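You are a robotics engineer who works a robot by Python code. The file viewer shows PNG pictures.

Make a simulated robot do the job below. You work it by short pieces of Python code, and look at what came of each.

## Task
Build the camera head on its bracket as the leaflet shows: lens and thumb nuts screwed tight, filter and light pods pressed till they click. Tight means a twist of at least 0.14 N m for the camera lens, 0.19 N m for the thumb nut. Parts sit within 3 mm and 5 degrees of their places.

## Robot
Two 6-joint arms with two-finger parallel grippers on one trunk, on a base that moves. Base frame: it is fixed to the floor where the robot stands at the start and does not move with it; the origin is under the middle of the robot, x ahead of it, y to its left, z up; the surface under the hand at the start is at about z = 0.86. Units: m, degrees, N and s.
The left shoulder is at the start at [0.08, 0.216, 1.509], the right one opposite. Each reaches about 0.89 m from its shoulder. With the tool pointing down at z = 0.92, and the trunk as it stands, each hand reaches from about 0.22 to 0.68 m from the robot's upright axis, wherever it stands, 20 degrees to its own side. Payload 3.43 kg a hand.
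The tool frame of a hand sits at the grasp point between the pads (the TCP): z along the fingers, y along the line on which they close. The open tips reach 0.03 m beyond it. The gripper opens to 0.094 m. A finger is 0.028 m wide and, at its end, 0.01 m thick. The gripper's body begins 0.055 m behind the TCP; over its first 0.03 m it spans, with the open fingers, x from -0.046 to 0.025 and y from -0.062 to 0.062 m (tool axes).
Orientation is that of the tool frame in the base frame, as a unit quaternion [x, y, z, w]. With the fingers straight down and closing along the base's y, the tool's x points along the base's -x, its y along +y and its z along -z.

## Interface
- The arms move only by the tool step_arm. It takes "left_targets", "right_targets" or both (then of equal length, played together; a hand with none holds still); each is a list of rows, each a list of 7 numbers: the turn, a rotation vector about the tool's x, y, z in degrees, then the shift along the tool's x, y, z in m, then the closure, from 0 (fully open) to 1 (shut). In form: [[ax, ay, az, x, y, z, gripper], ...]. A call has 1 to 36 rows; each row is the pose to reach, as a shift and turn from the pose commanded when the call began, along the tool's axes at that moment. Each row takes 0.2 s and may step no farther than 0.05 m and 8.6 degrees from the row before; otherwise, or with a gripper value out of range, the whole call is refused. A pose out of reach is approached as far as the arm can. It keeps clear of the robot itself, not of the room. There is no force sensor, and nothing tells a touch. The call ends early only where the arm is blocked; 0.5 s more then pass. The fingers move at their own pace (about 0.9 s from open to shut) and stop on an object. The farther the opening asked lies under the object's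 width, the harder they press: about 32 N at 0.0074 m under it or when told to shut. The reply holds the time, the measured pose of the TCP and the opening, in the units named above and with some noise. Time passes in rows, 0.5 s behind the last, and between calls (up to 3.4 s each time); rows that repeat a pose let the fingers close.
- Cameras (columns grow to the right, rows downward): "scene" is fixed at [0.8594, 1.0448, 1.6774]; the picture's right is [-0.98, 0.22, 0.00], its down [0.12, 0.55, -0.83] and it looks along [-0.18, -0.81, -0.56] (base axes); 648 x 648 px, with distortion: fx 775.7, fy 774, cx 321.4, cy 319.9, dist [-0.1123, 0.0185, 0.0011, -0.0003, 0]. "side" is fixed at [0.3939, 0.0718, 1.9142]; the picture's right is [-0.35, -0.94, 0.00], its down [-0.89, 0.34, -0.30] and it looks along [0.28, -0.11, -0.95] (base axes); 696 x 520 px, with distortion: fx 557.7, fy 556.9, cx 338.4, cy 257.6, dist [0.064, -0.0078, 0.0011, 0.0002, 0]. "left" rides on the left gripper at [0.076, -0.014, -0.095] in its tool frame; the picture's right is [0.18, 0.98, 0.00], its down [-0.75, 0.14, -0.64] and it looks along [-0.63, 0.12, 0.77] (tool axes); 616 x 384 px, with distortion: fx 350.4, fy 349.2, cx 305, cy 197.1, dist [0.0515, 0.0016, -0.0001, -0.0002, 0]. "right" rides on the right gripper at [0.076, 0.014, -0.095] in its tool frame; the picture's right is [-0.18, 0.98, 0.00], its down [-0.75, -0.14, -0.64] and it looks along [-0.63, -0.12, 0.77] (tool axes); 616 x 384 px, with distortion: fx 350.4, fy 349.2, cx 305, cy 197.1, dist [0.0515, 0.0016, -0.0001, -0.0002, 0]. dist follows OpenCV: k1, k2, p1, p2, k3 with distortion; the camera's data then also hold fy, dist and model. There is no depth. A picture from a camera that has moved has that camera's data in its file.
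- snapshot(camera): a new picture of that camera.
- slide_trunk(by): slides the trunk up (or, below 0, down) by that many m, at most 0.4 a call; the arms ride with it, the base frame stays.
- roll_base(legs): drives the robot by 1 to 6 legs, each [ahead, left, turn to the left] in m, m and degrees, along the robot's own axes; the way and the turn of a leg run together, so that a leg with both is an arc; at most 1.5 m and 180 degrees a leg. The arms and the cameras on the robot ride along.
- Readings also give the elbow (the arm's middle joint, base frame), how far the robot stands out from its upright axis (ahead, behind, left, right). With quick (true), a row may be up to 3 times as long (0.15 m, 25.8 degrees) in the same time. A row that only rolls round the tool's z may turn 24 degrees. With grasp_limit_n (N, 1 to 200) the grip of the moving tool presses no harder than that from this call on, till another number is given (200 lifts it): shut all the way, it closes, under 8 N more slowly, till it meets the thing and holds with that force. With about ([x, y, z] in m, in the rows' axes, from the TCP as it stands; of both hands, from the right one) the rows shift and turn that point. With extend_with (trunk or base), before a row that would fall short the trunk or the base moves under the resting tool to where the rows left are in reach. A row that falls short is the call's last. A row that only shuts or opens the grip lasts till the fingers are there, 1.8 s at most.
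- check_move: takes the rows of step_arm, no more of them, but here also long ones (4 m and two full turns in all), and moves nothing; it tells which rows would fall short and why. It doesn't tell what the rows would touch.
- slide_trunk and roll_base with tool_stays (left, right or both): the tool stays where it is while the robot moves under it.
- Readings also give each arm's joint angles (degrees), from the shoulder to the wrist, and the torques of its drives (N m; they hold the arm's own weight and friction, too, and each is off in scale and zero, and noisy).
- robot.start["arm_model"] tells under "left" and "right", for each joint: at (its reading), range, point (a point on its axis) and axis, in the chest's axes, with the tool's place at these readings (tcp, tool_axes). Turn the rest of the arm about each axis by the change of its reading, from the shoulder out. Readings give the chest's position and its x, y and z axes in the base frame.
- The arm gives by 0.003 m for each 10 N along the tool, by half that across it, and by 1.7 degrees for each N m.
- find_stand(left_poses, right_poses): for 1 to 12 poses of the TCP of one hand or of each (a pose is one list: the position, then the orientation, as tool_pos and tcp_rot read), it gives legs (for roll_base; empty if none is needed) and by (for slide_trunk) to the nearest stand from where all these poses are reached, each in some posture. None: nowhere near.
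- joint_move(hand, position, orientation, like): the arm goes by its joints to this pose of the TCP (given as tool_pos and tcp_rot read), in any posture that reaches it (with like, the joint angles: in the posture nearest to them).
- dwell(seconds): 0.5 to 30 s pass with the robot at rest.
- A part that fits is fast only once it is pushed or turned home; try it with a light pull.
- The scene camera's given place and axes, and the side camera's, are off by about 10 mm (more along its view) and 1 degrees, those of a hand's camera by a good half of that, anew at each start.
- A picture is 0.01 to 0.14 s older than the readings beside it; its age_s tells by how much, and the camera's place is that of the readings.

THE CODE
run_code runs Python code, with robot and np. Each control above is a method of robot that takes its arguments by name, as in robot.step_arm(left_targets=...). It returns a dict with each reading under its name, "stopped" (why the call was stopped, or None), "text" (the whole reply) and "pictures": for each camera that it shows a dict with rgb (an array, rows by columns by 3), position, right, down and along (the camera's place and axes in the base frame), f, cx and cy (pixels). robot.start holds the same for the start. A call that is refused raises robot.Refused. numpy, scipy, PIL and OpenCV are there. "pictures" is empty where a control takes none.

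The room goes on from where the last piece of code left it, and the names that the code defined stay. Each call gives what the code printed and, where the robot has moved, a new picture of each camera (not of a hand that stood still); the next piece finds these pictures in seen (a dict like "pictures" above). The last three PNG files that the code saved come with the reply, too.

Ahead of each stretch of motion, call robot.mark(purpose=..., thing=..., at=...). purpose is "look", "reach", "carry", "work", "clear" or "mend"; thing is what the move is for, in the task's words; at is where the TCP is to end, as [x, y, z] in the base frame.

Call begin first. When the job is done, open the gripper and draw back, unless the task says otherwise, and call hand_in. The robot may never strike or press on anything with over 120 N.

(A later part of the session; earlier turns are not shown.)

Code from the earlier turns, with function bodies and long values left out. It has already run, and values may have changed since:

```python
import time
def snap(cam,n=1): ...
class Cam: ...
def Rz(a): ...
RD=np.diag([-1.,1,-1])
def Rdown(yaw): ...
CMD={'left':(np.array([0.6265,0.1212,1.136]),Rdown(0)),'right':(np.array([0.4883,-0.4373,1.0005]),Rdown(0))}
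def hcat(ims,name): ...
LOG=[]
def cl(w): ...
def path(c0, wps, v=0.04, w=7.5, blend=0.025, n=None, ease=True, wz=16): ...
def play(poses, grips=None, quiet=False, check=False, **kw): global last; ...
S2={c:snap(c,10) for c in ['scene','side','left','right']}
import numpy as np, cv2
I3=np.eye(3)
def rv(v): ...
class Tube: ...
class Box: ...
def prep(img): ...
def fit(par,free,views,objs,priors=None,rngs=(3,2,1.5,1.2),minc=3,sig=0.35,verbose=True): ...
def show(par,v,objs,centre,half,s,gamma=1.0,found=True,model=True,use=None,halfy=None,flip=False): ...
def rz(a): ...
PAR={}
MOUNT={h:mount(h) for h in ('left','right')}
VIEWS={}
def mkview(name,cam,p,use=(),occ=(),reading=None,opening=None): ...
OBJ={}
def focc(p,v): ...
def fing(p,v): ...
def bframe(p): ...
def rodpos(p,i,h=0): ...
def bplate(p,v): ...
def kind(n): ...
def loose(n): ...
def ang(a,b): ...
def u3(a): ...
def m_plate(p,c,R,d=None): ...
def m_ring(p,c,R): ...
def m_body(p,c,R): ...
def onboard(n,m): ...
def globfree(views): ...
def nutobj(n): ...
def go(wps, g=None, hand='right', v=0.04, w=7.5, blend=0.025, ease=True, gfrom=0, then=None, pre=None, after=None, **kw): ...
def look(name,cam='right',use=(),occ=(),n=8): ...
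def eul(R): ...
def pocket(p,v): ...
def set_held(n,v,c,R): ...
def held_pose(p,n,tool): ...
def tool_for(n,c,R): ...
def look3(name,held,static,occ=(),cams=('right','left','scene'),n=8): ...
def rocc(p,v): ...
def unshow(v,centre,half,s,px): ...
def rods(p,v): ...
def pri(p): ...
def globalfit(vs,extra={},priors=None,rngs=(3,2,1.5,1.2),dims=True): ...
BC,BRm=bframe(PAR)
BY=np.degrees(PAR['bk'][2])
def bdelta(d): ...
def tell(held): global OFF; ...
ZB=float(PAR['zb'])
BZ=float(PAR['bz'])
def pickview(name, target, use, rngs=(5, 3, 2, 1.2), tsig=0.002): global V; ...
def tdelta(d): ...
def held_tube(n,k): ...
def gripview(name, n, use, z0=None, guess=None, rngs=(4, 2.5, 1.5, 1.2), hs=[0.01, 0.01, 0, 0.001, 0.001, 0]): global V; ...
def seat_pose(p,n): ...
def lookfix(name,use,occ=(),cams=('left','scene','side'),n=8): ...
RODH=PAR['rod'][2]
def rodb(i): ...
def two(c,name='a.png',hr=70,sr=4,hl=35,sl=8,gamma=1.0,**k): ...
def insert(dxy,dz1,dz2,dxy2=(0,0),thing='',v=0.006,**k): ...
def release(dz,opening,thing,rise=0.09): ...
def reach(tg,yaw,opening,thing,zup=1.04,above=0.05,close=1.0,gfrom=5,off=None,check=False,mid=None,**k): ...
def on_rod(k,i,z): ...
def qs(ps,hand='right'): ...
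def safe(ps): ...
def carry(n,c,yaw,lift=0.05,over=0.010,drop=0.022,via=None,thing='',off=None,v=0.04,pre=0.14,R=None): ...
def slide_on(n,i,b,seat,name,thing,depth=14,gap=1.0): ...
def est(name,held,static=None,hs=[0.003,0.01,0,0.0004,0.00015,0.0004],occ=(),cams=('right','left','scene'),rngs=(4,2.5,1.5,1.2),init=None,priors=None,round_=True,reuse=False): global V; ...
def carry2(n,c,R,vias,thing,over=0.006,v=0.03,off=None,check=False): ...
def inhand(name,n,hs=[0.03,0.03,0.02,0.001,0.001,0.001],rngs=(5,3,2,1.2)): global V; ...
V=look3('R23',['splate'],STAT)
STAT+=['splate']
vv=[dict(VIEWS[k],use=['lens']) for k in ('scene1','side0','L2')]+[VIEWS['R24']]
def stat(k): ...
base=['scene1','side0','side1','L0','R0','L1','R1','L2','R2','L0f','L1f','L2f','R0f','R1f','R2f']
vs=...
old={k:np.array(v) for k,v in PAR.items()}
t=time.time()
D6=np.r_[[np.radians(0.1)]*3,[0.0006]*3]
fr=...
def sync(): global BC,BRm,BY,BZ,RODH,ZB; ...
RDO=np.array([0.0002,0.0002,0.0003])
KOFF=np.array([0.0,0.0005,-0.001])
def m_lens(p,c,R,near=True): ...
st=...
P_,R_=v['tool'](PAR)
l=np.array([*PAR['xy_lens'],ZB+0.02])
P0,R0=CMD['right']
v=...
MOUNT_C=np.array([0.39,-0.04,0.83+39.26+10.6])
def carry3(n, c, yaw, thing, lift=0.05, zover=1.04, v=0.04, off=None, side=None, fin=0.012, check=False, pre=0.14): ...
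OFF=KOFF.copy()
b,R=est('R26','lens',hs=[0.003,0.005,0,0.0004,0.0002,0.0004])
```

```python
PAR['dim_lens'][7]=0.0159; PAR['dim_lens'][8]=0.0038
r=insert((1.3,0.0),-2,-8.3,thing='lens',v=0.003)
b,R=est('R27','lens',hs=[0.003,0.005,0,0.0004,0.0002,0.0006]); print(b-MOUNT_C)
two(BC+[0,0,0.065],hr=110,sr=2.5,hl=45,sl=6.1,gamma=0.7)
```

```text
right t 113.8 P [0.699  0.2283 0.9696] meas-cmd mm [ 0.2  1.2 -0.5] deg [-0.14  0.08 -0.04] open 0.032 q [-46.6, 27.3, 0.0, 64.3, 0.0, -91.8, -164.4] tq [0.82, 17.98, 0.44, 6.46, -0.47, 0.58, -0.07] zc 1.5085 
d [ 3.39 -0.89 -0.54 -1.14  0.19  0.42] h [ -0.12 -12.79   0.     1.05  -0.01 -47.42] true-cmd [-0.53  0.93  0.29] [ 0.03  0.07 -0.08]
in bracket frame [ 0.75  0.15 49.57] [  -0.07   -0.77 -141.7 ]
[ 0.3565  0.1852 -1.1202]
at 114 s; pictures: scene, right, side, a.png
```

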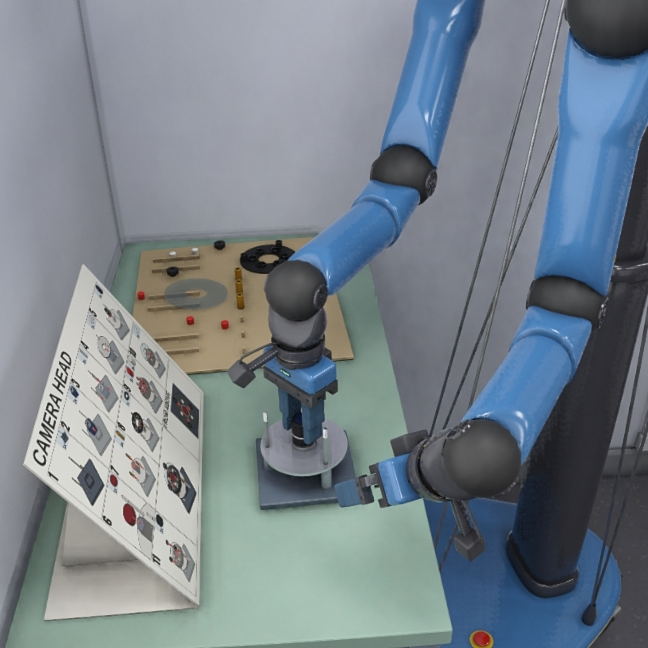

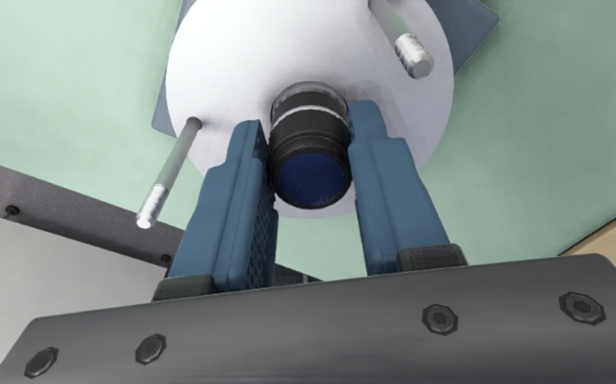

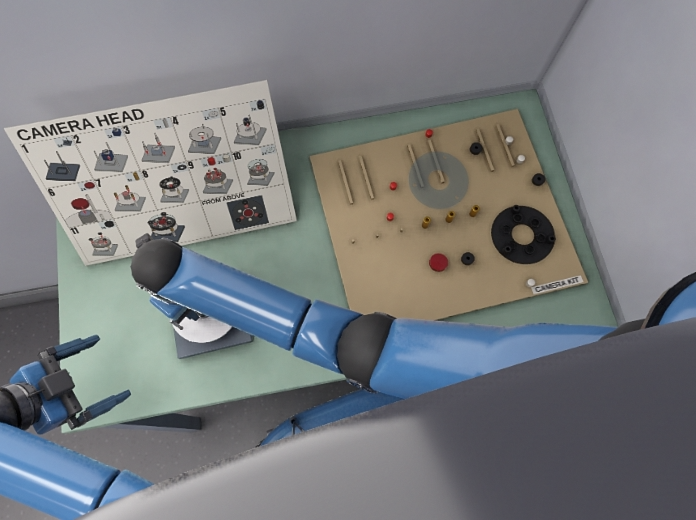

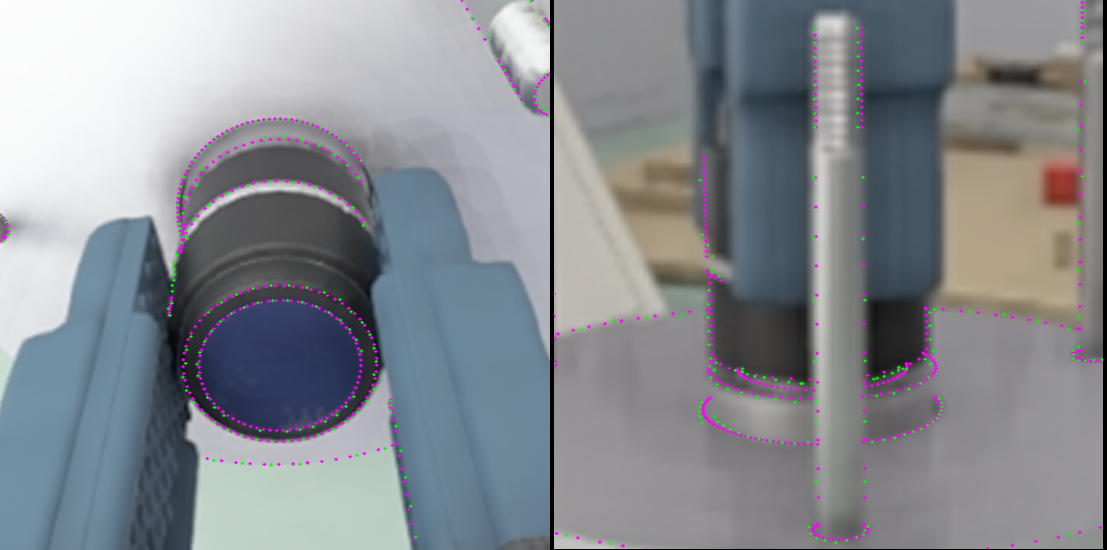

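```python
def screw(deg,dz,ecc=(0,0),shift=(0,0),step=22,thing='',purpose='work',n=None,**k):
    # turn clockwise (deg>0) about the vertical through the point ecc (mm, level tool frame) and sink by dz mm
    P0,R0=CMD['right']; e=R0@RD@np.array([ecc[0],ecc[1],0])/1000; c=P0+e
    n=n or int(np.ceil(abs(deg)/step)); ps=[]
    for s in np.arange(1,n+1)/n:
        Q=Rz(-deg*s); ps.append((c-Q@e+bdelta([shift[0]*min(1,3*s),shift[1]*min(1,3*s),-dz*s]),Q@R0))
    robot.mark(purpose=purpose,thing=thing,at=[float(x) for x in ps[-1][0]])
    return play({'right':ps},**k)
def bkcheck(V):
    b0=PAR['bk'].copy(); v=dict(V[1],use=['bplate','rods']); v['occ']=V[1]['occ']+[u for u in V[1]['use'] if u not in v['use']]
    v2=dict(V[2],use=['bplate','rods']); v2['occ']=V[2]['occ']+[u for u in V[2]['use'] if u not in v2['use']]
    fit(PAR,{'bk':[0.002,0.002,0.05]},[v,v2],OBJ,rngs=(3,2,1.2)); d=PAR['bk']-b0; PAR['bk']=b0; print('bracket moved mm',np.round(d[:2]*1000,2),'deg',round(np.degrees(d[2]),2)); return d
try:
    r=screw(120,0.7,ecc=(0.75,0),shift=(-0.3,-0.2),step=15,thing='lens')
except robot.Refused as e:
    print('refused',e); r=screw(120,0.7,ecc=(0.75,0),shift=(-0.3,-0.2),step=8.5,thing='lens')
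b,R=est('R28','lens',hs=[0.003,0.005,0,0.0004,0.0002,0.0006]); print(b-MOUNT_C); bkcheck(V)
two(BC+[0,0,0.065],hr=110,sr=2.5,hl=45,sl=6.1,gamma=0.7)
```

```text
right t 115.8 P [0.6969 0.2263 0.9705] meas-cmd mm [-0.9  0.5  1.1] deg [-0.16 -0.   -0.19] open 0.032 q [-46.6, 26.9, 0.0, 64.9, -0.1, -92.0, -44.3] tq [-0.35, 15.8, -0.08, 6.73, -0.19, 0.32, -0.09] zc 1.5084 
d [ 1.93 -2.29  1.76  0.46  0.33 -0.2 ] h [ -1.36  -6.11   0.     1.07   0.05 -47.63] true-cmd [-1.    0.71  0.65] [-0.05 -0.08 -0.08]
in bracket frame [ 0.29  0.1  49.01] [-0.16 -0.29 98.31]
[-0.1035  0.1408 -1.6756]
bracket moved mm [0.13 1.27] deg 0.06
at 116 s; pictures: scene, right, side, a.png
```

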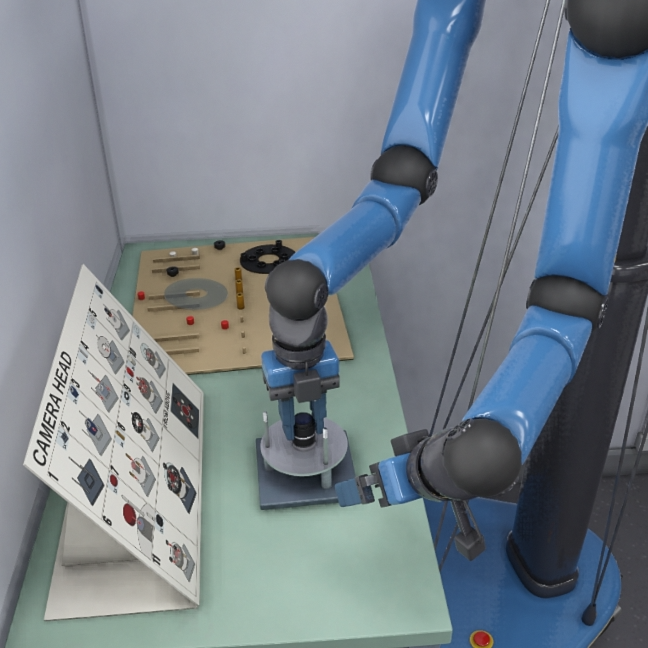

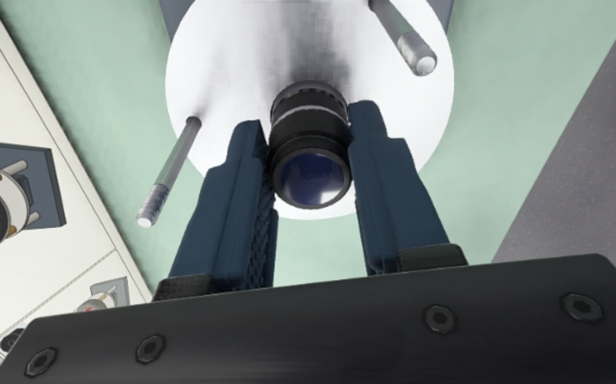

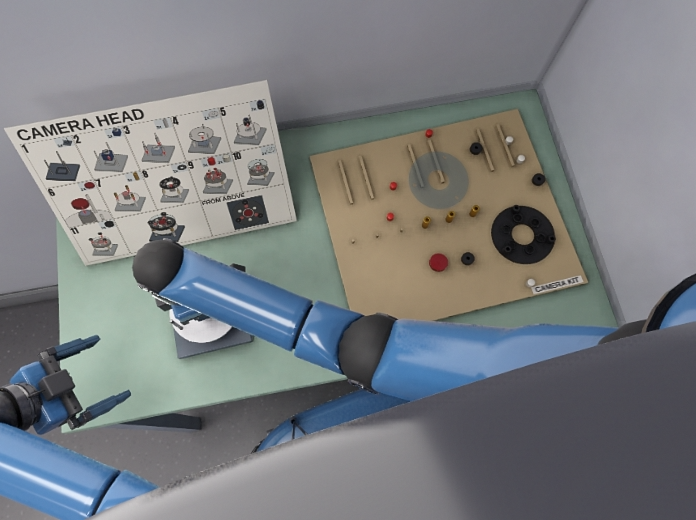

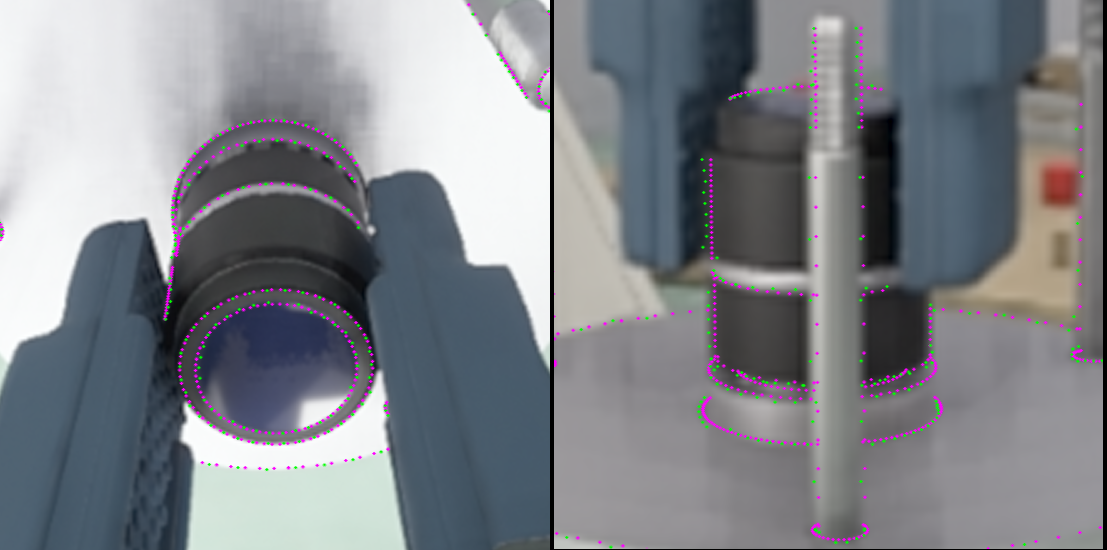

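```python
def shift(a,b,box):
    x0,y0,x1,y1=box; A=cv2.GaussianBlur(a.mean(2).astype(np.float32),(0,0),0.8); B=cv2.GaussianBlur(b.mean(2).astype(np.float32),(0,0),0.8)
    w=np.float32([[1,0,x0],[0,1,y0]]); cc,w=cv2.findTransformECC(A[y0:y1,x0:x1],B,w,cv2.MOTION_TRANSLATION,(3,100,1e-6),None,1); return np.round([w[0,2]-x0,w[1,2]-y0,cc],2)
for k in ('R4L','R5L','R8L','R12L','R16bL','R22L','R26L','R28L'):
    print(k,'leaflet',shift(VIEWS['L2']['img'],VIEWS[k]['img'],(470,95,600,170)),'table edge/bracket',shift(VIEWS['L2']['img'],VIEWS[k]['img'],(245,5,290,35)),shift(VIEWS['L2']['img'],VIEWS[k]['img'],(390,45,425,85)))
print('scene bracket',shift(VIEWS['scene1']['img'],V[2]['img'],(252,485,300,515)),shift(VIEWS['scene1']['img'],V[2]['img'],(335,425,352,445)))
p=robot.snapshot(camera='left')['pictures']['left']; print(p['position'],S2['left']['position'])
```

```text
R4L leaflet [-0.13  0.1   1.  ] table edge/bracket [0.   0.15 1.  ] [-0.11  0.22  1.  ]
R5L leaflet [ 0.4  -0.37  1.  ] table edge/bracket [ 0.68 -0.34  1.  ] [ 0.52 -0.26  1.  ]
R8L leaflet [ 0.54 -0.32  1.  ] table edge/bracket [ 0.51 -0.55  1.  ] [ 0.56 -0.29  1.  ]
R12L leaflet [ 0.17 -0.04  1.  ] table edge/bracket [ 0.19 -0.17  1.  ] [ 0.17 -0.05  1.  ]
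R16bL leaflet [-0. -0.  1.] table edge/bracket [0.33 0.17 1.  ] [0.04 0.11 1.  ]
R22L leaflet [ 0.03 -0.05  1.  ] table edge/bracket [0.18 0.02 1.  ] [0.03 0.04 1.  ]
R26L leaflet [-0.12  0.08  1.  ] table edge/bracket [-0.07  0.15  1.  ] [-0.1   0.17  1.  ]
R28L leaflet [ 0.6  -0.41  1.  ] table edge/bracket [ 0.82 -0.39  1.  ] [ 0.67 -0.31  1.  ]
scene bracket [-0.23  0.22  0.83] [11.   -0.47  0.72]
[0.59   0.5211 1.0164] [0.5909 0.5211 1.0158]
at 116 s; pictures: none, as the robot has not moved
```

```python
def leftview(name,p,use,occ):
    v=dict(name=name,kind='left',img=p['f32'],ch=prep(p['f32']),use=list(use),occ=['focc']+list(occ),open=0.094,mask=VIEWS['L2']['mask'])
    key='d_'+name; PAR[key]=np.zeros(6); v['key']=key; P_,R_=LB; c0=Cam(p)
    v['tool']=lambda par:(P_+par[key][3:],rv(par[key][:3])@R_)
    def camf(par):
        P,R=v['tool'](par); Rm,tm=MOUNT['left']; x=par['x_left']; Rc=R@Rm
        return c0.moved(Rc@rv(x[:3]),P+R@tm+Rc@x[3:])
    v['cam']=camf; VIEWS[name]=v; return v
LB=VIEWS['L2']['tool'](PAR); DL=np.r_[[np.radians(0.05)]*3,[0.0003]*3]
def look3(name,held,static,occ=(),cams=('right','left','scene'),n=8):
    out=[]
    for c in cams:
        p=snap(c,n)
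        if c=='left': v=leftview(name+'L',p,held+static,['rocc']+list(occ))
        else: v=mkview(name+{'right':'','scene':'S','side':'D'}[c],c,p,held+static,list(occ)+([] if c=='right' else ['rocc']),reading=last if c=='right' else None)
        v['via']=name; out.append(v)
    return out
def lookfix(name,use,occ=(),cams=('left','scene','side'),n=8):
    return [leftview(name+'L',snap(c,n),use,occ) if c=='left' else mkview(name+c,c,snap(c,n),use,occ) for c in cams]
def est(name,held,static=None,hs=[0.003,0.01,0,0.0004,0.00015,0.0004],occ=(),cams=('right','left','scene'),rngs=(4,2.5,1.5,1.2),init=None,priors=None,round_=True,reuse=False,extra={}):
    global V
    if not reuse:
        V=look3(name,['h'+held],list(STAT if static is None else static),occ,cams)
        P_,R_=V[0]['meas']; PAR['d_'+name]=np.r_[np.zeros(3),(CMD['right'][0]+OFF-P_)*0.5+0.5*RDO] if init is None else np.array(init,float)
    hm=PAR['h_'+held].copy(); hs=np.array(hs,float)
    if round_: hm[0]=0; hm[4]=0.00005; hs[0]=0.003; hs[4]=0.00012
    fr={'d_'+name:(np.r_[0,0,0,RDO],D6*1.3),'h_'+held:(hm,hs),'d_'+name+'L':(np.zeros(6),DL)}; fr.update(extra)
    sd,st=fit(PAR,fr,V,OBJ,rngs=rngs,priors=priors)
    return tell(held)
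def bkcheck(V):
    a=VIEWS['L2']['img']; b=V[1]['img']; s0=shift(a,b,(470,95,600,170)); print('bracket px vs leaflet',shift(a,b,(245,5,290,35))[:2]-s0[:2],shift(a,b,(390,45,425,85))[:2]-s0[:2])
r=screw(210,0.6,ecc=(0.9,0),step=21,thing='lens')
b,R=est('R29','lens',hs=[0.003,0.005,0,0.0004,0.0002,0.0006]); print(b-MOUNT_C); bkcheck(V)
two(BC+[0,0,0.065],hr=110,sr=2.5,hl=45,sl=6.1,gamma=0.7)
```

```text
right t 118.1 P [0.6969 0.2277 0.9693] meas-cmd mm [-1.3  0.2  0.5] deg [-0.27  0.24 -0.07] open 0.032 q [-46.6, 27.4, 0.0, 64.0, 0.1, -91.7, 165.7] tq [0.26, 16.05, -0.21, 7.08, -0.41, 0.34, 0.01] zc 1.5084 
d [ 5.43 -2.53  0.71  0.81  0.47 -0.44] h [ -1.05 -11.96   0.     0.89   0.02 -47.17] true-cmd [-0.68  0.78  0.98] [ 0.09  0.09 -0.01]
in bracket frame [ 0.54  0.14 49.21] [  -0.18   -0.65 -111.63]
[ 0.1481  0.1845 -1.4804]
bracket px vs leaflet [0.37 0.11] [0.16 0.24]
at 118 s; pictures: scene, right, side, a.png
```

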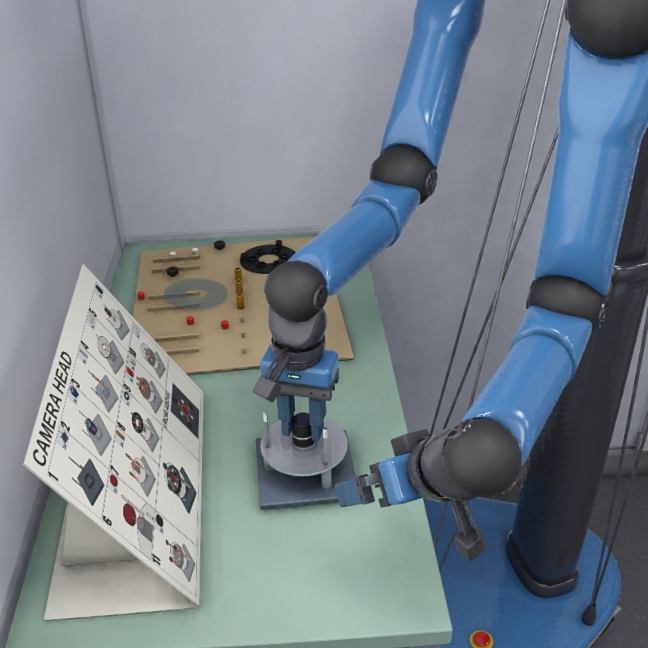

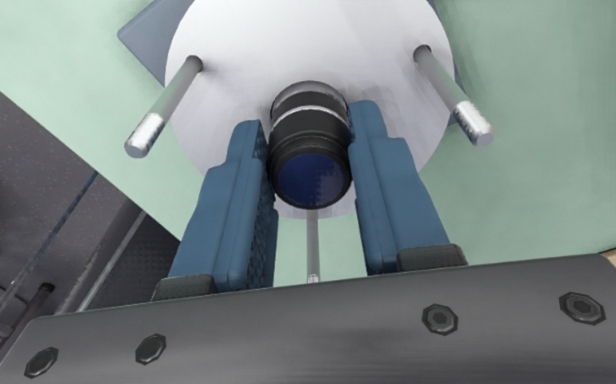

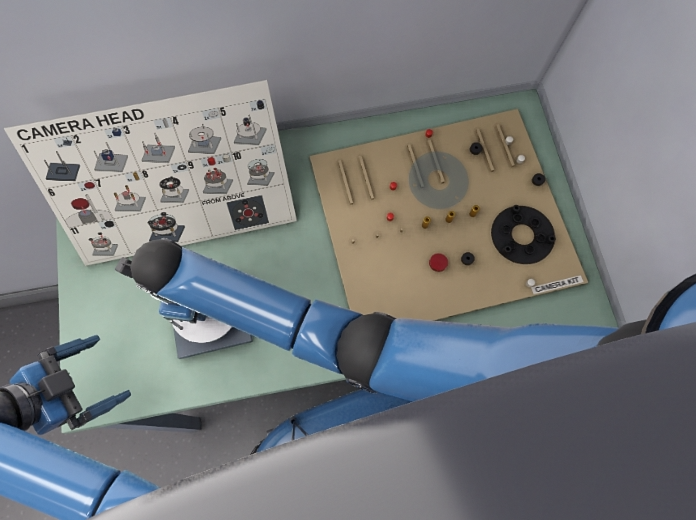

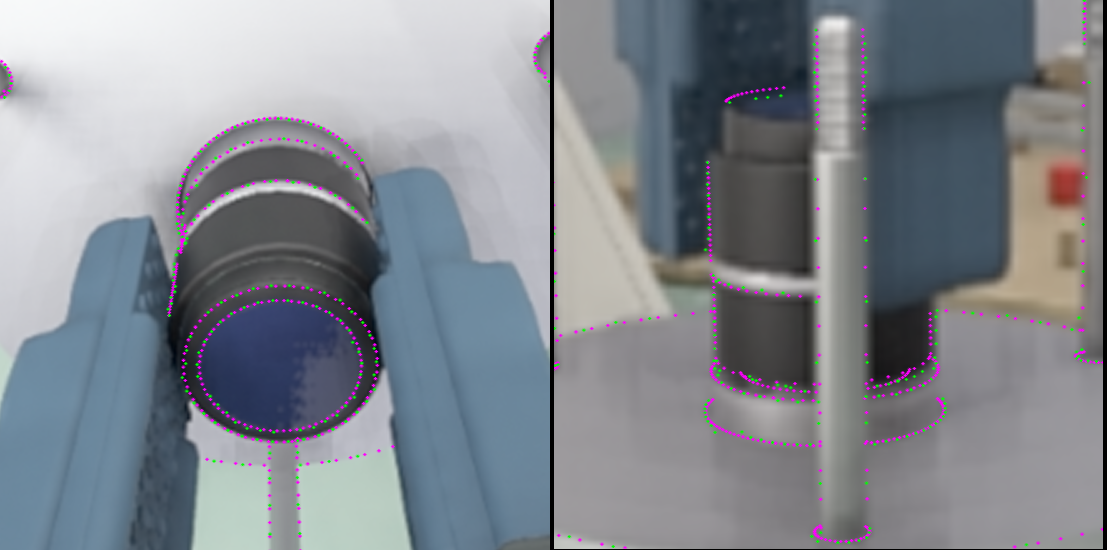

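```python
ks=['R26L','R27L','R28L','R29L']
c=VIEWS['R29L']['cam'](PAR).proj(BC+[0,0,0.065]); print(c)
hcat([show(PAR,VIEWS[k],OBJ,(c[0]+4,c[1]+2),18,10,0.6,model=False,found=False,flip=True,halfy=36) for k in ks],'a.png')
import matplotlib; matplotlib.use('Agg'); import matplotlib.pyplot as plt
fig,ax=plt.subplots(1,1,figsize=(11,4))
for k in ks[1:]:
    im=VIEWS[k]['img'].mean(2); s=shift(VIEWS['L2']['img'],VIEWS[k]['img'],(470,95,600,170))
    ys=np.arange(int(c[1])-28,int(c[1])+36,0.25); xs=np.arange(c[0]+5,c[0]+12,0.5)
    X,Y=np.meshgrid(xs+s[0],ys+s[1]); ax.plot(ys,cv2.remap(im.astype(np.float32),X.astype(np.float32),Y.astype(np.float32),cv2.INTER_CUBIC).mean(1),label=k)
ax.legend(); ax.grid(); fig.savefig('b.png')
```

```text
[304.8384 159.5377]
Traceback (most recent call last):
  File "code52", line 5, in <module>
    import matplotlib; matplotlib.use('Agg'); import matplotlib.pyplot as plt
    ^^^^^^^^^^^^^^^^^
ModuleNotFoundError: No module named 'matplotlib'
at 118 s; pictures: a.png
```

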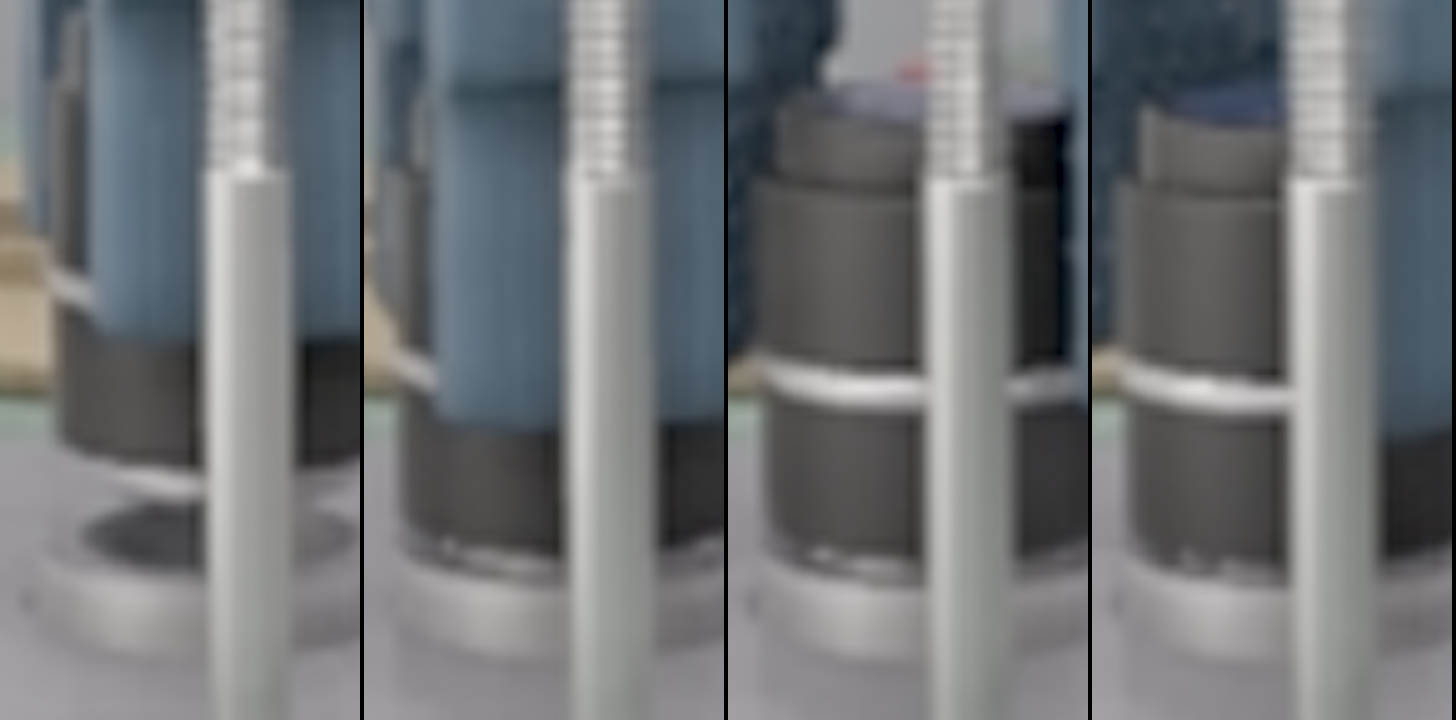

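```python
def rewind(deg,opening,thing,shift=(0,0,0),close=1.0,**k):
    P0,R0=CMD['right']; n=int(np.ceil(deg/23.7)); ps=[(P0,R0)]; sh=bdelta(shift)
    for s in np.arange(1,n+1)/n: ps.append((P0+sh*s,Rz(deg*s)@R0))
    gs=[cl(opening)]*(n+1)
    if close is not None: ps.append(ps[-1]); gs.append(close)
    robot.mark(purpose='work',thing=thing,at=[float(x) for x in ps[-1][0]])
    return play({'right':ps},{'right':gs},**k)
def bandy(v):
    # height of the lens's band in the left picture, against the leaflet
    im=v['img'].mean(2).astype(np.float32); s=shift(VIEWS['L2']['img'],v['img'],(470,95,600,170))
    ys=np.arange(150,165,0.1); xs=np.arange(310,314.1,0.5); X,Y=np.meshgrid(xs+s[0],ys+s[1]+0.12*s[1])
    p=cv2.remap(im,X.astype(np.float32),Y.astype(np.float32),cv2.INTER_CUBIC).mean(1); w=np.maximum(p-(p.max()+np.median(p))/2,0); return float((w*ys).sum()/w.sum())
print(bandy(VIEWS['R28L']),bandy(VIEWS['R29L']))
e=(CMD['right'][1]@RD@np.array([0.75,0,0]))@BRm
r=rewind(330,0.042,'lens',shift=(e[0]-0.1,e[1]-0.1,1.5),quiet=True)
print(r['right_opening'])
r=screw(330,1.0,step=22,thing='lens')
PAR['h_lens'][3]=0.0002; PAR['h_lens'][5]=-0.0480; OFF=np.array([-0.0007,0.0008,0])
b,R=est('R30','lens',hs=[0.003,0.005,0,0.0006,0.0002,0.001]); print(b-MOUNT_C); bkcheck(V); print(bandy(V[1]))
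hcat([show(PAR,VIEWS[k],OBJ,(c[0]+4,c[1]+2),18,7,0.6,model=False,found=False,flip=True,halfy=30) for k in ('R29L','R30L')]+[show(PAR,V[0],OBJ,(310,150),84,2.5,0.7)],'a.png')
```

```text
159.04260401454928 158.4933258620612
0.0322
right t 127.1 P [0.6984 0.2267 0.9688] meas-cmd mm [ 0.6 -0.1 -0.5] deg [ 0.14  0.22 -0.17] open 0.0322 q [-46.5, 26.7, 0.0, 65.0, 0.3, -91.6, 165.7] tq [0.15, 15.3, 0.02, 6.93, -0.19, -0.4, -0.03] zc 1.5078 
d [ 9.84 -7.05  1.95 -0.4   0.02 -0.38] h [ -0.29  -9.74   0.     0.76  -0.02 -47.  ] true-cmd [-0.34  0.16 -0.25] [ 0.75 -0.22 -0.12]
in bracket frame [ 0.77 -0.51 48.64] [  -0.19    0.2  -111.73]
[ 0.3753 -0.4669 -2.0517]
bracket px vs leaflet [0.24 0.12] [0.05 0.21]
158.46186672220088
at 127 s; pictures: scene, side, a.png
```

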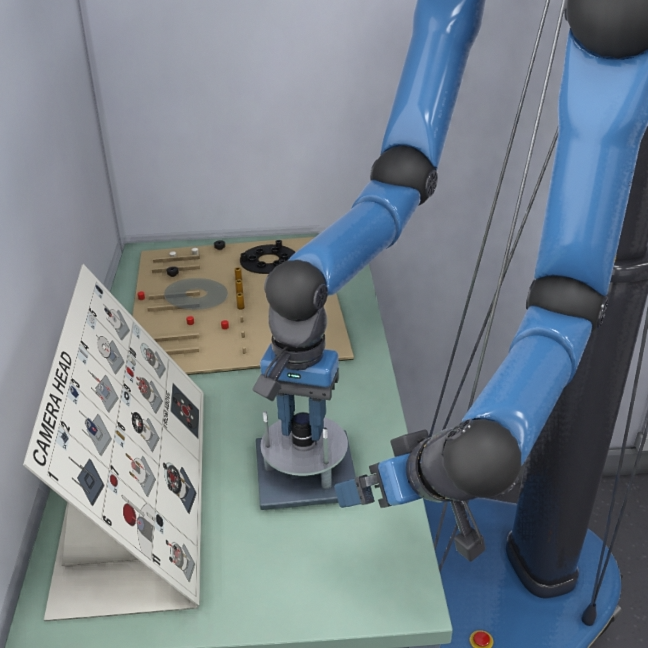

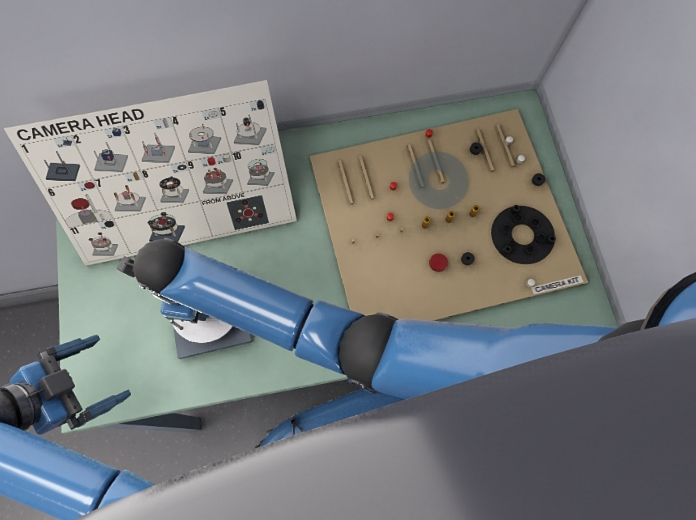

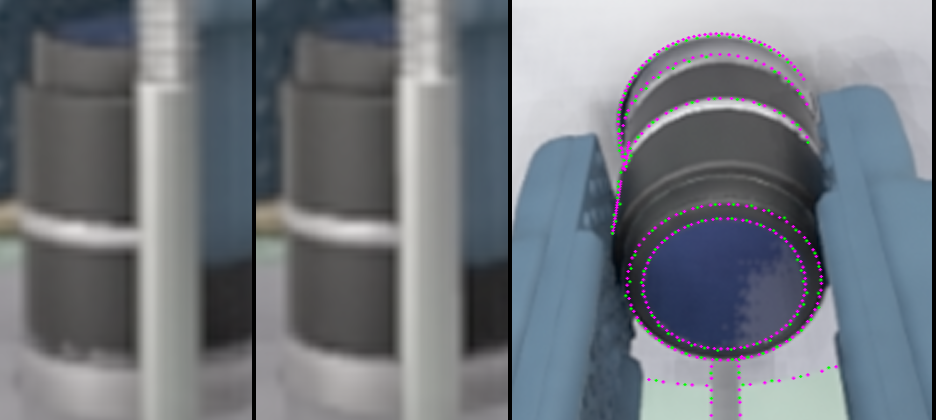

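```python
def cmpL(k0,k1):
    a,b=VIEWS[k0]['img'],VIEWS[k1]['img']
    for nm,box in dict(leaflet=(470,95,600,170),lens=(309,150,325,164),lenstop=(309,172,324,188),ring=(309,128,328,138),plate_near=(310,100,345,120),plate_edge=(355,120,385,150)).items():
        try: print('  ',nm,shift(a,b,box))
        except Exception as e: print('  ',nm,'fail')
cmpL('R29L','R30L')
hcat([show(PAR,VIEWS[k],OBJ,(307,142),24,10,0.6,model=False,found=False,flip=True,halfy=18) for k in ('R28L','R29L','R30L')],'a.png')
hcat([show(PAR,VIEWS[k],OBJ,(310,105),48,5,0.7,model=False,found=False,halfy=36) for k in ('R27','R29','R30')],'b.png')
```

```text
leaflet [-0.57  0.54  1.  ]
   lens [-1.1   0.42  0.99]
   lenstop [-0.99  0.22  0.96]
   ring [-0.67  1.    1.  ]
   plate_near [-0.7   1.35  1.  ]
   plate_edge [-0.59  0.43  1.  ]
at 127 s; pictures: a.png, b.png
```

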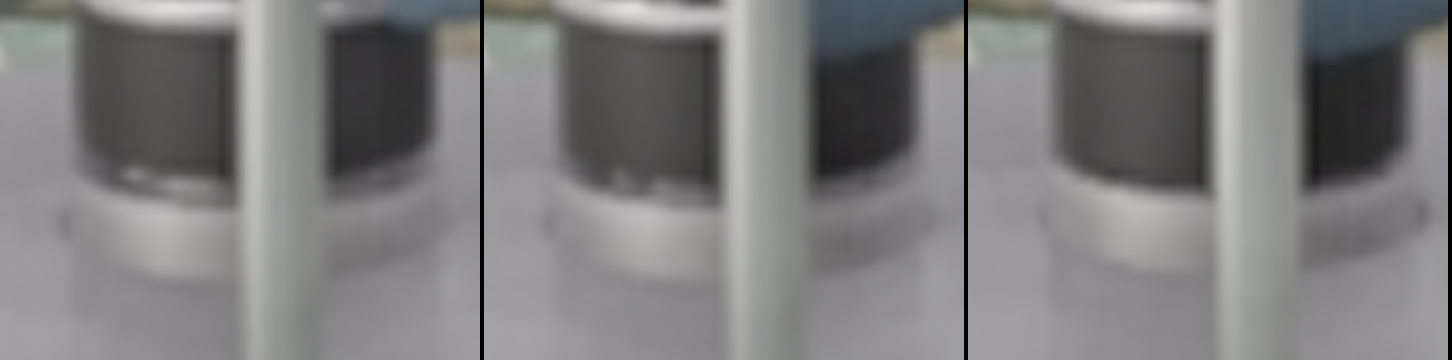

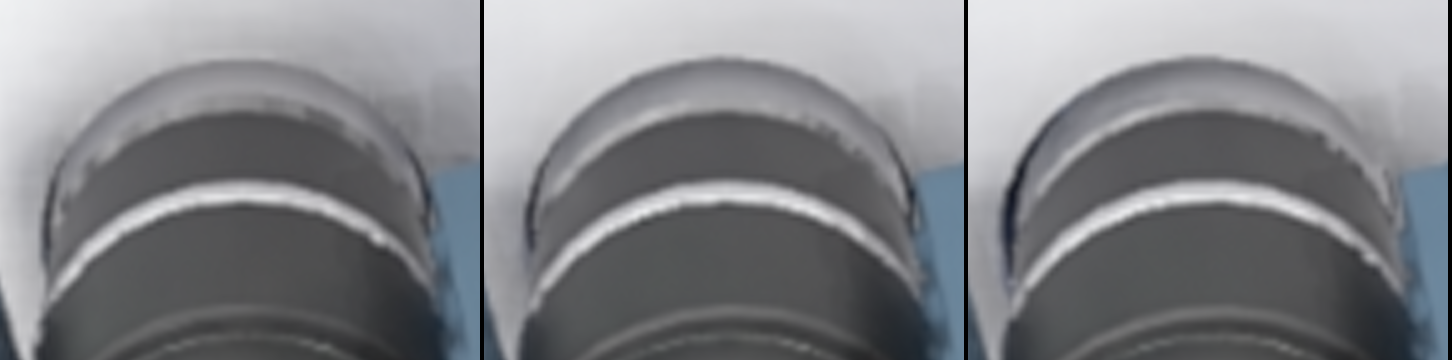

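```python
r=rewind(330,0.042,'lens',shift=(0.1,0.3,0.6),quiet=True)
T0=r['right_joint torques'][6]; print('free',T0)
for i in range(3):
    r=screw(110,0.3,step=18.5,thing='lens')
    T=r['right_joint torques'][6]
    if abs(T)>0.22: break
b,R=est('R31','lens',hs=[0.003,0.005,0,0.0006,0.0002,0.001]); print(b-MOUNT_C); bkcheck(V); cmpL('R30L','R31L')
hcat([show(PAR,VIEWS[k],OBJ,(307,142),24,8,0.6,model=False,found=False,flip=True,halfy=18) for k in ('R30L','R31L')],'a.png')
```

```text
free 0.03
right t 134.8 P [0.6971 0.2258 0.9682] meas-cmd mm [-0.8 -1.3 -1.4] deg [-0.1   0.23  0.03] open 0.0321 q [-46.6, 27.0, 0.0, 64.4, 0.1, -91.7, -54.5] tq [0.24, 19.94, -0.71, 7.78, -0.05, 0.25, 0.04] zc 1.5078 
right t 136.4 P [0.697  0.2258 0.9681] meas-cmd mm [-0.9 -1.3 -1.2] deg [0.01 0.11 0.05] open 0.0321 q [-46.6, 26.9, 0.0, 64.6, 0.0, -91.6, 55.6] tq [-0.39, 19.68, -0.38, 7.69, -0.11, 0.08, 0.04] zc 1.5078 
right t 138.6 P [0.6974 0.226  0.9679] meas-cmd mm [-0.5 -1.1 -1.1] deg [-0.17  0.3   0.18] open 0.0321 q [-46.6, 27.1, 0.0, 64.3, 0.1, -91.6, 165.4] tq [0.0, 19.19, -0.34, 7.68, 0.0, 0.21, 0.06] zc 1.5078 
d [  7.28 -10.03   0.62  -0.04   0.8    0.11] h [ -1.67  -9.27   0.     0.31   0.04 -46.81] true-cmd [-0.51 -0.16 -0.86] [ 0.19 -0.3   0.16]
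in bracket frame [ 1.09 -0.59 47.92] [   0.08   -0.22 -111.46]
[ 0.6996 -0.5524 -2.7722]
bracket px vs leaflet [0.15 0.01] [-0.01  0.08]
   leaflet [ 0.06 -0.06  1.  ]
   lens [-0.04 -1.11  0.99]
   lenstop [ 0.21 -1.1   0.98]
   ring [ 0.15 -0.33  1.  ]
   plate_near [-0.02 -0.44  1.  ]
   plate_edge [-0.01 -0.09  1.  ]
at 139 s; pictures: scene, side, a.png
```

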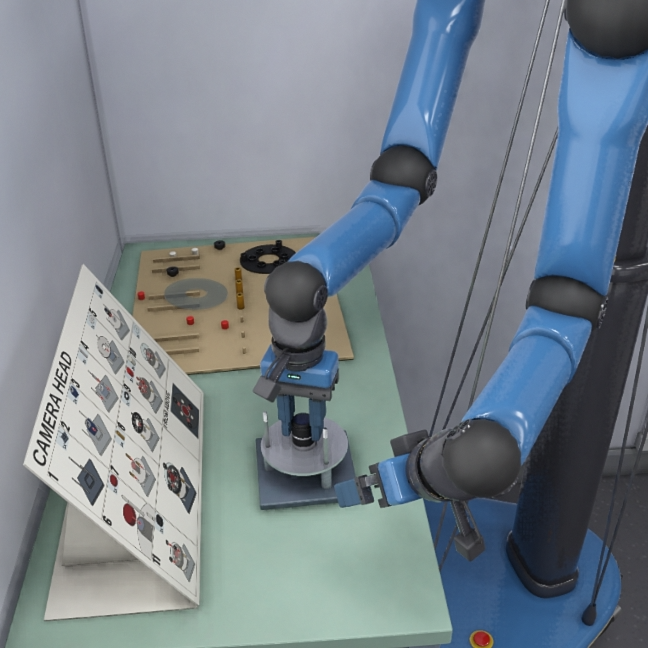

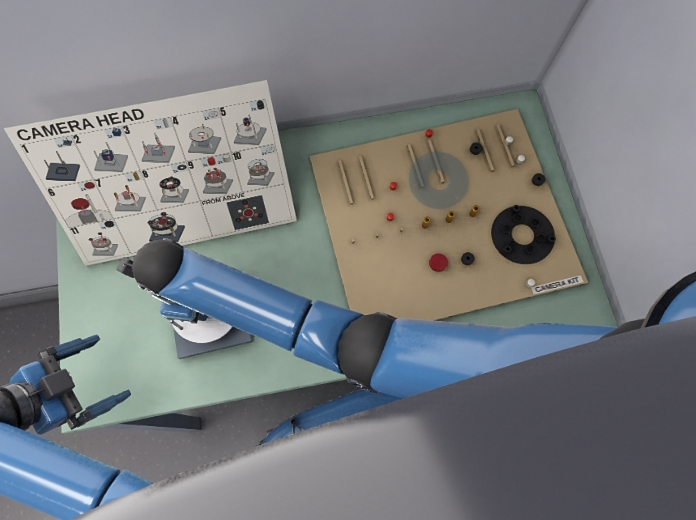

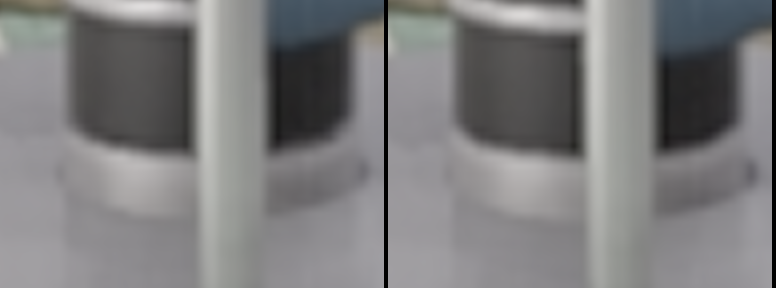

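```python
r=rewind(330,0.042,'lens',shift=(0.0,0.3,0.0),quiet=True)
T0=r['right_joint torques'][6]; print('free',T0)
for i in range(3):
    r=screw(110,0.55 if i==0 else 0.25,step=18.5,thing='lens')
    T=r['right_joint torques'][6]
    if abs(T)>0.22: break
b,R=est('R32','lens',hs=[0.003,0.005,0,0.0006,0.0002,0.001]); print(b-MOUNT_C); bkcheck(V); cmpL('R31L','R32L')
hcat([show(PAR,VIEWS[k],OBJ,(307,142),24,8,0.6,model=False,found=False,flip=True,halfy=18) for k in ('R31L','R32L')],'a.png')
```

```text
free -0.08
right t 145.6 P [0.6967 0.226  0.9683] meas-cmd mm [-1.2 -1.4 -0.1] deg [-0.4  -0.12  0.03] open 0.0321 q [-46.8, 27.0, 0.0, 64.4, -0.3, -91.6, -54.3] tq [-0.99, 18.6, 0.09, 7.77, 0.12, 0.63, 0.22] zc 1.5081 
right t 147.1 P [0.697  0.226  0.9682] meas-cmd mm [-0.9 -1.4  0. ] deg [0.35 0.09 0.28] open 0.0321 q [-46.5, 26.7, 0.0, 65.0, 0.2, -91.5, 55.2] tq [-0.2, 16.28, -0.14, 6.8, -0.13, -0.21, 0.13] zc 1.5076 
right t 148.9 P [0.6964 0.2271 0.9673] meas-cmd mm [-1.5 -0.3 -0.6] deg [ 0.16 -0.04  0.08] open 0.0321 q [-46.6, 26.7, 0.0, 64.7, 0.1, -91.3, 165.5] tq [0.18, 18.08, -0.42, 8.1, -0.47, 0.47, 0.16] zc 1.5089 
d [-0.53 -9.29  2.33  0.28  0.64  0.71] h [  0.82  -8.96   0.     0.18  -0.02 -47.96] true-cmd [-1.48 -0.65 -0.11] [ 0.09 -0.56  0.19]
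in bracket frame [ 0.41 -0.81 46.48] [   0.49   -0.16 -111.43]
[ 0.0199 -0.7709 -4.2066]
bracket px vs leaflet [0.59 0.19] [0.19 0.21]
   leaflet [ 0.33 -0.3   1.  ]
   lens [ 0.81 -1.19  0.99]
   lenstop [ 1.14 -0.95  0.96]
   ring [ 0.44 -0.61  1.  ]
   plate_near [ 0.7  -0.95  1.  ]
   plate_edge [ 0.39 -0.23  1.  ]
at 149 s; pictures: scene, side, a.png
```

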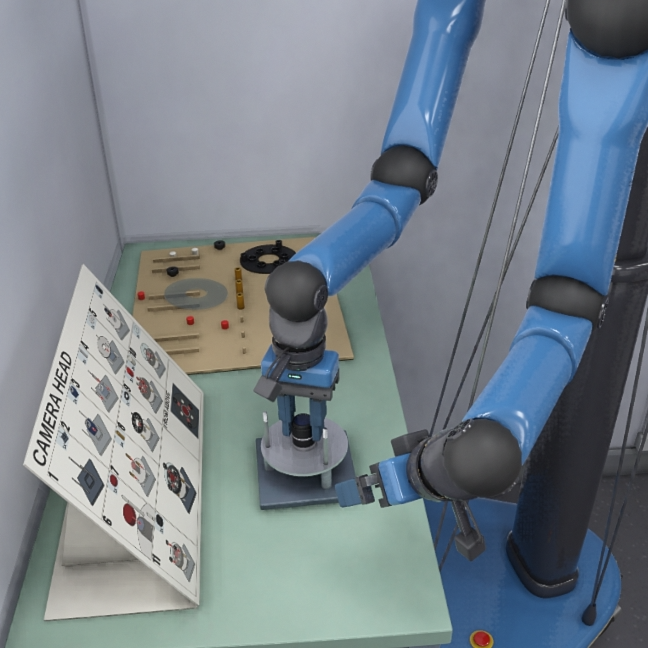

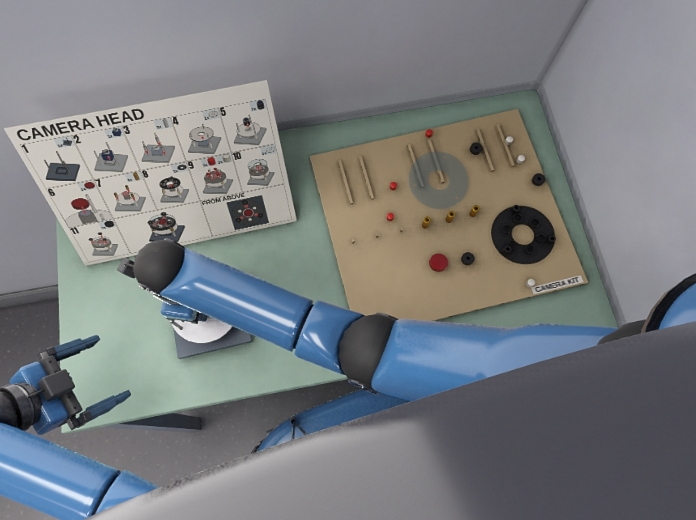

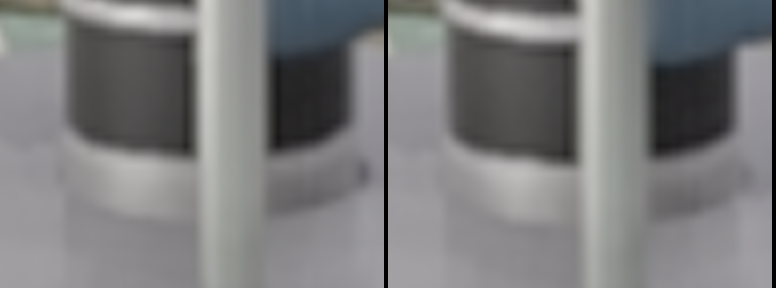

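```python
free7=[l[1]['right_joint torques'][6] for l in LOG[:30]]; print('free j7',np.mean(free7),np.std(free7))
r=rewind(70,0.042,'lens',shift=(0.1,0.3,0.0),grasp_limit_n=22)
for i in range(3):
    r=screw(20,0.05,step=7,thing='lens')
    if abs(r['right_joint torques'][6])>0.45: break
b,R=est('R33','lens',hs=[0.003,0.005,0,0.0006,0.0002,0.001]); print(b-MOUNT_C); bkcheck(V); cmpL('R32L','R33L')
hcat([show(PAR,VIEWS[k],OBJ,(307,142),24,8,0.6,model=False,found=False,flip=True,halfy=18) for k in ('R32L','R33L')],'a.png')
```

```text
free j7 -0.04033333333333334 0.04636689432007377
right t 151.7 P [0.6987 0.2278 0.9677] meas-cmd mm [ 0.6  0.2 -0.2] deg [-0.06  0.15  0.23] open 0.0316 q [-46.6, 27.1, 0.0, 64.2, 0.0, -91.4, 95.4] tq [-0.06, 16.89, -0.31, 6.41, 0.16, 0.51, -0.06] zc 1.5081 
right t 152.8 P [0.6969 0.2266 0.9679] meas-cmd mm [-1.2 -1.   0. ] deg [-0.03  0.16  0.76] open 0.0316 q [-46.6, 27.0, 0.0, 64.2, 0.1, -91.4, 114.9] tq [-0.38, 16.61, 0.13, 7.13, 0.03, 0.29, 0.33] zc 1.508 
right t 153.8 P [0.6974 0.2255 0.9673] meas-cmd mm [-0.7 -2.1 -0.5] deg [-0.08 -0.24  0.62] open 0.0319 q [-46.8, 26.8, 0.0, 64.6, -0.2, -91.3, 135.2] tq [-0.28, 17.11, -0.03, 7.38, -0.05, 0.14, 0.33] zc 1.508 
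right t 154.8 P [0.6983 0.2272 0.9664] meas-cmd mm [ 0.2 -0.4 -1.4] deg [-0.2   0.28  0.45] open 0.0318 q [-46.7, 27.2, 0.0, 63.8, 0.0, -91.3, 155.3] tq [-0.32, 17.24, -0.6, 7.73, -0.18, 0.16, 0.27] zc 1.508 
d [  4.55 -11.24   2.53  -0.82   0.67   0.95] h [ -0.74 -13.73   0.    -0.     0.02 -46.24] true-cmd [-1.31 -0.06 -0.74] [ 0.02 -0.4   0.54]
in bracket frame [ 0.58  0.17 47.41] [   0.33   -0.64 -101.08]
[ 0.1856  0.2106 -3.2774]
bracket px vs leaflet [0.41 0.07] [0.1  0.19]
   leaflet [ 0.2  -0.14  1.  ]
   lens [-0.21 -0.3   0.99]
   lenstop [ 0.11 -0.48  0.92]
   ring [-0.08 -0.33  1.  ]
   plate_near [ 0.08 -0.18  1.  ]
   plate_edge [ 0.05 -0.06  1.  ]
at 155 s; pictures: scene, right, side, a.png
```

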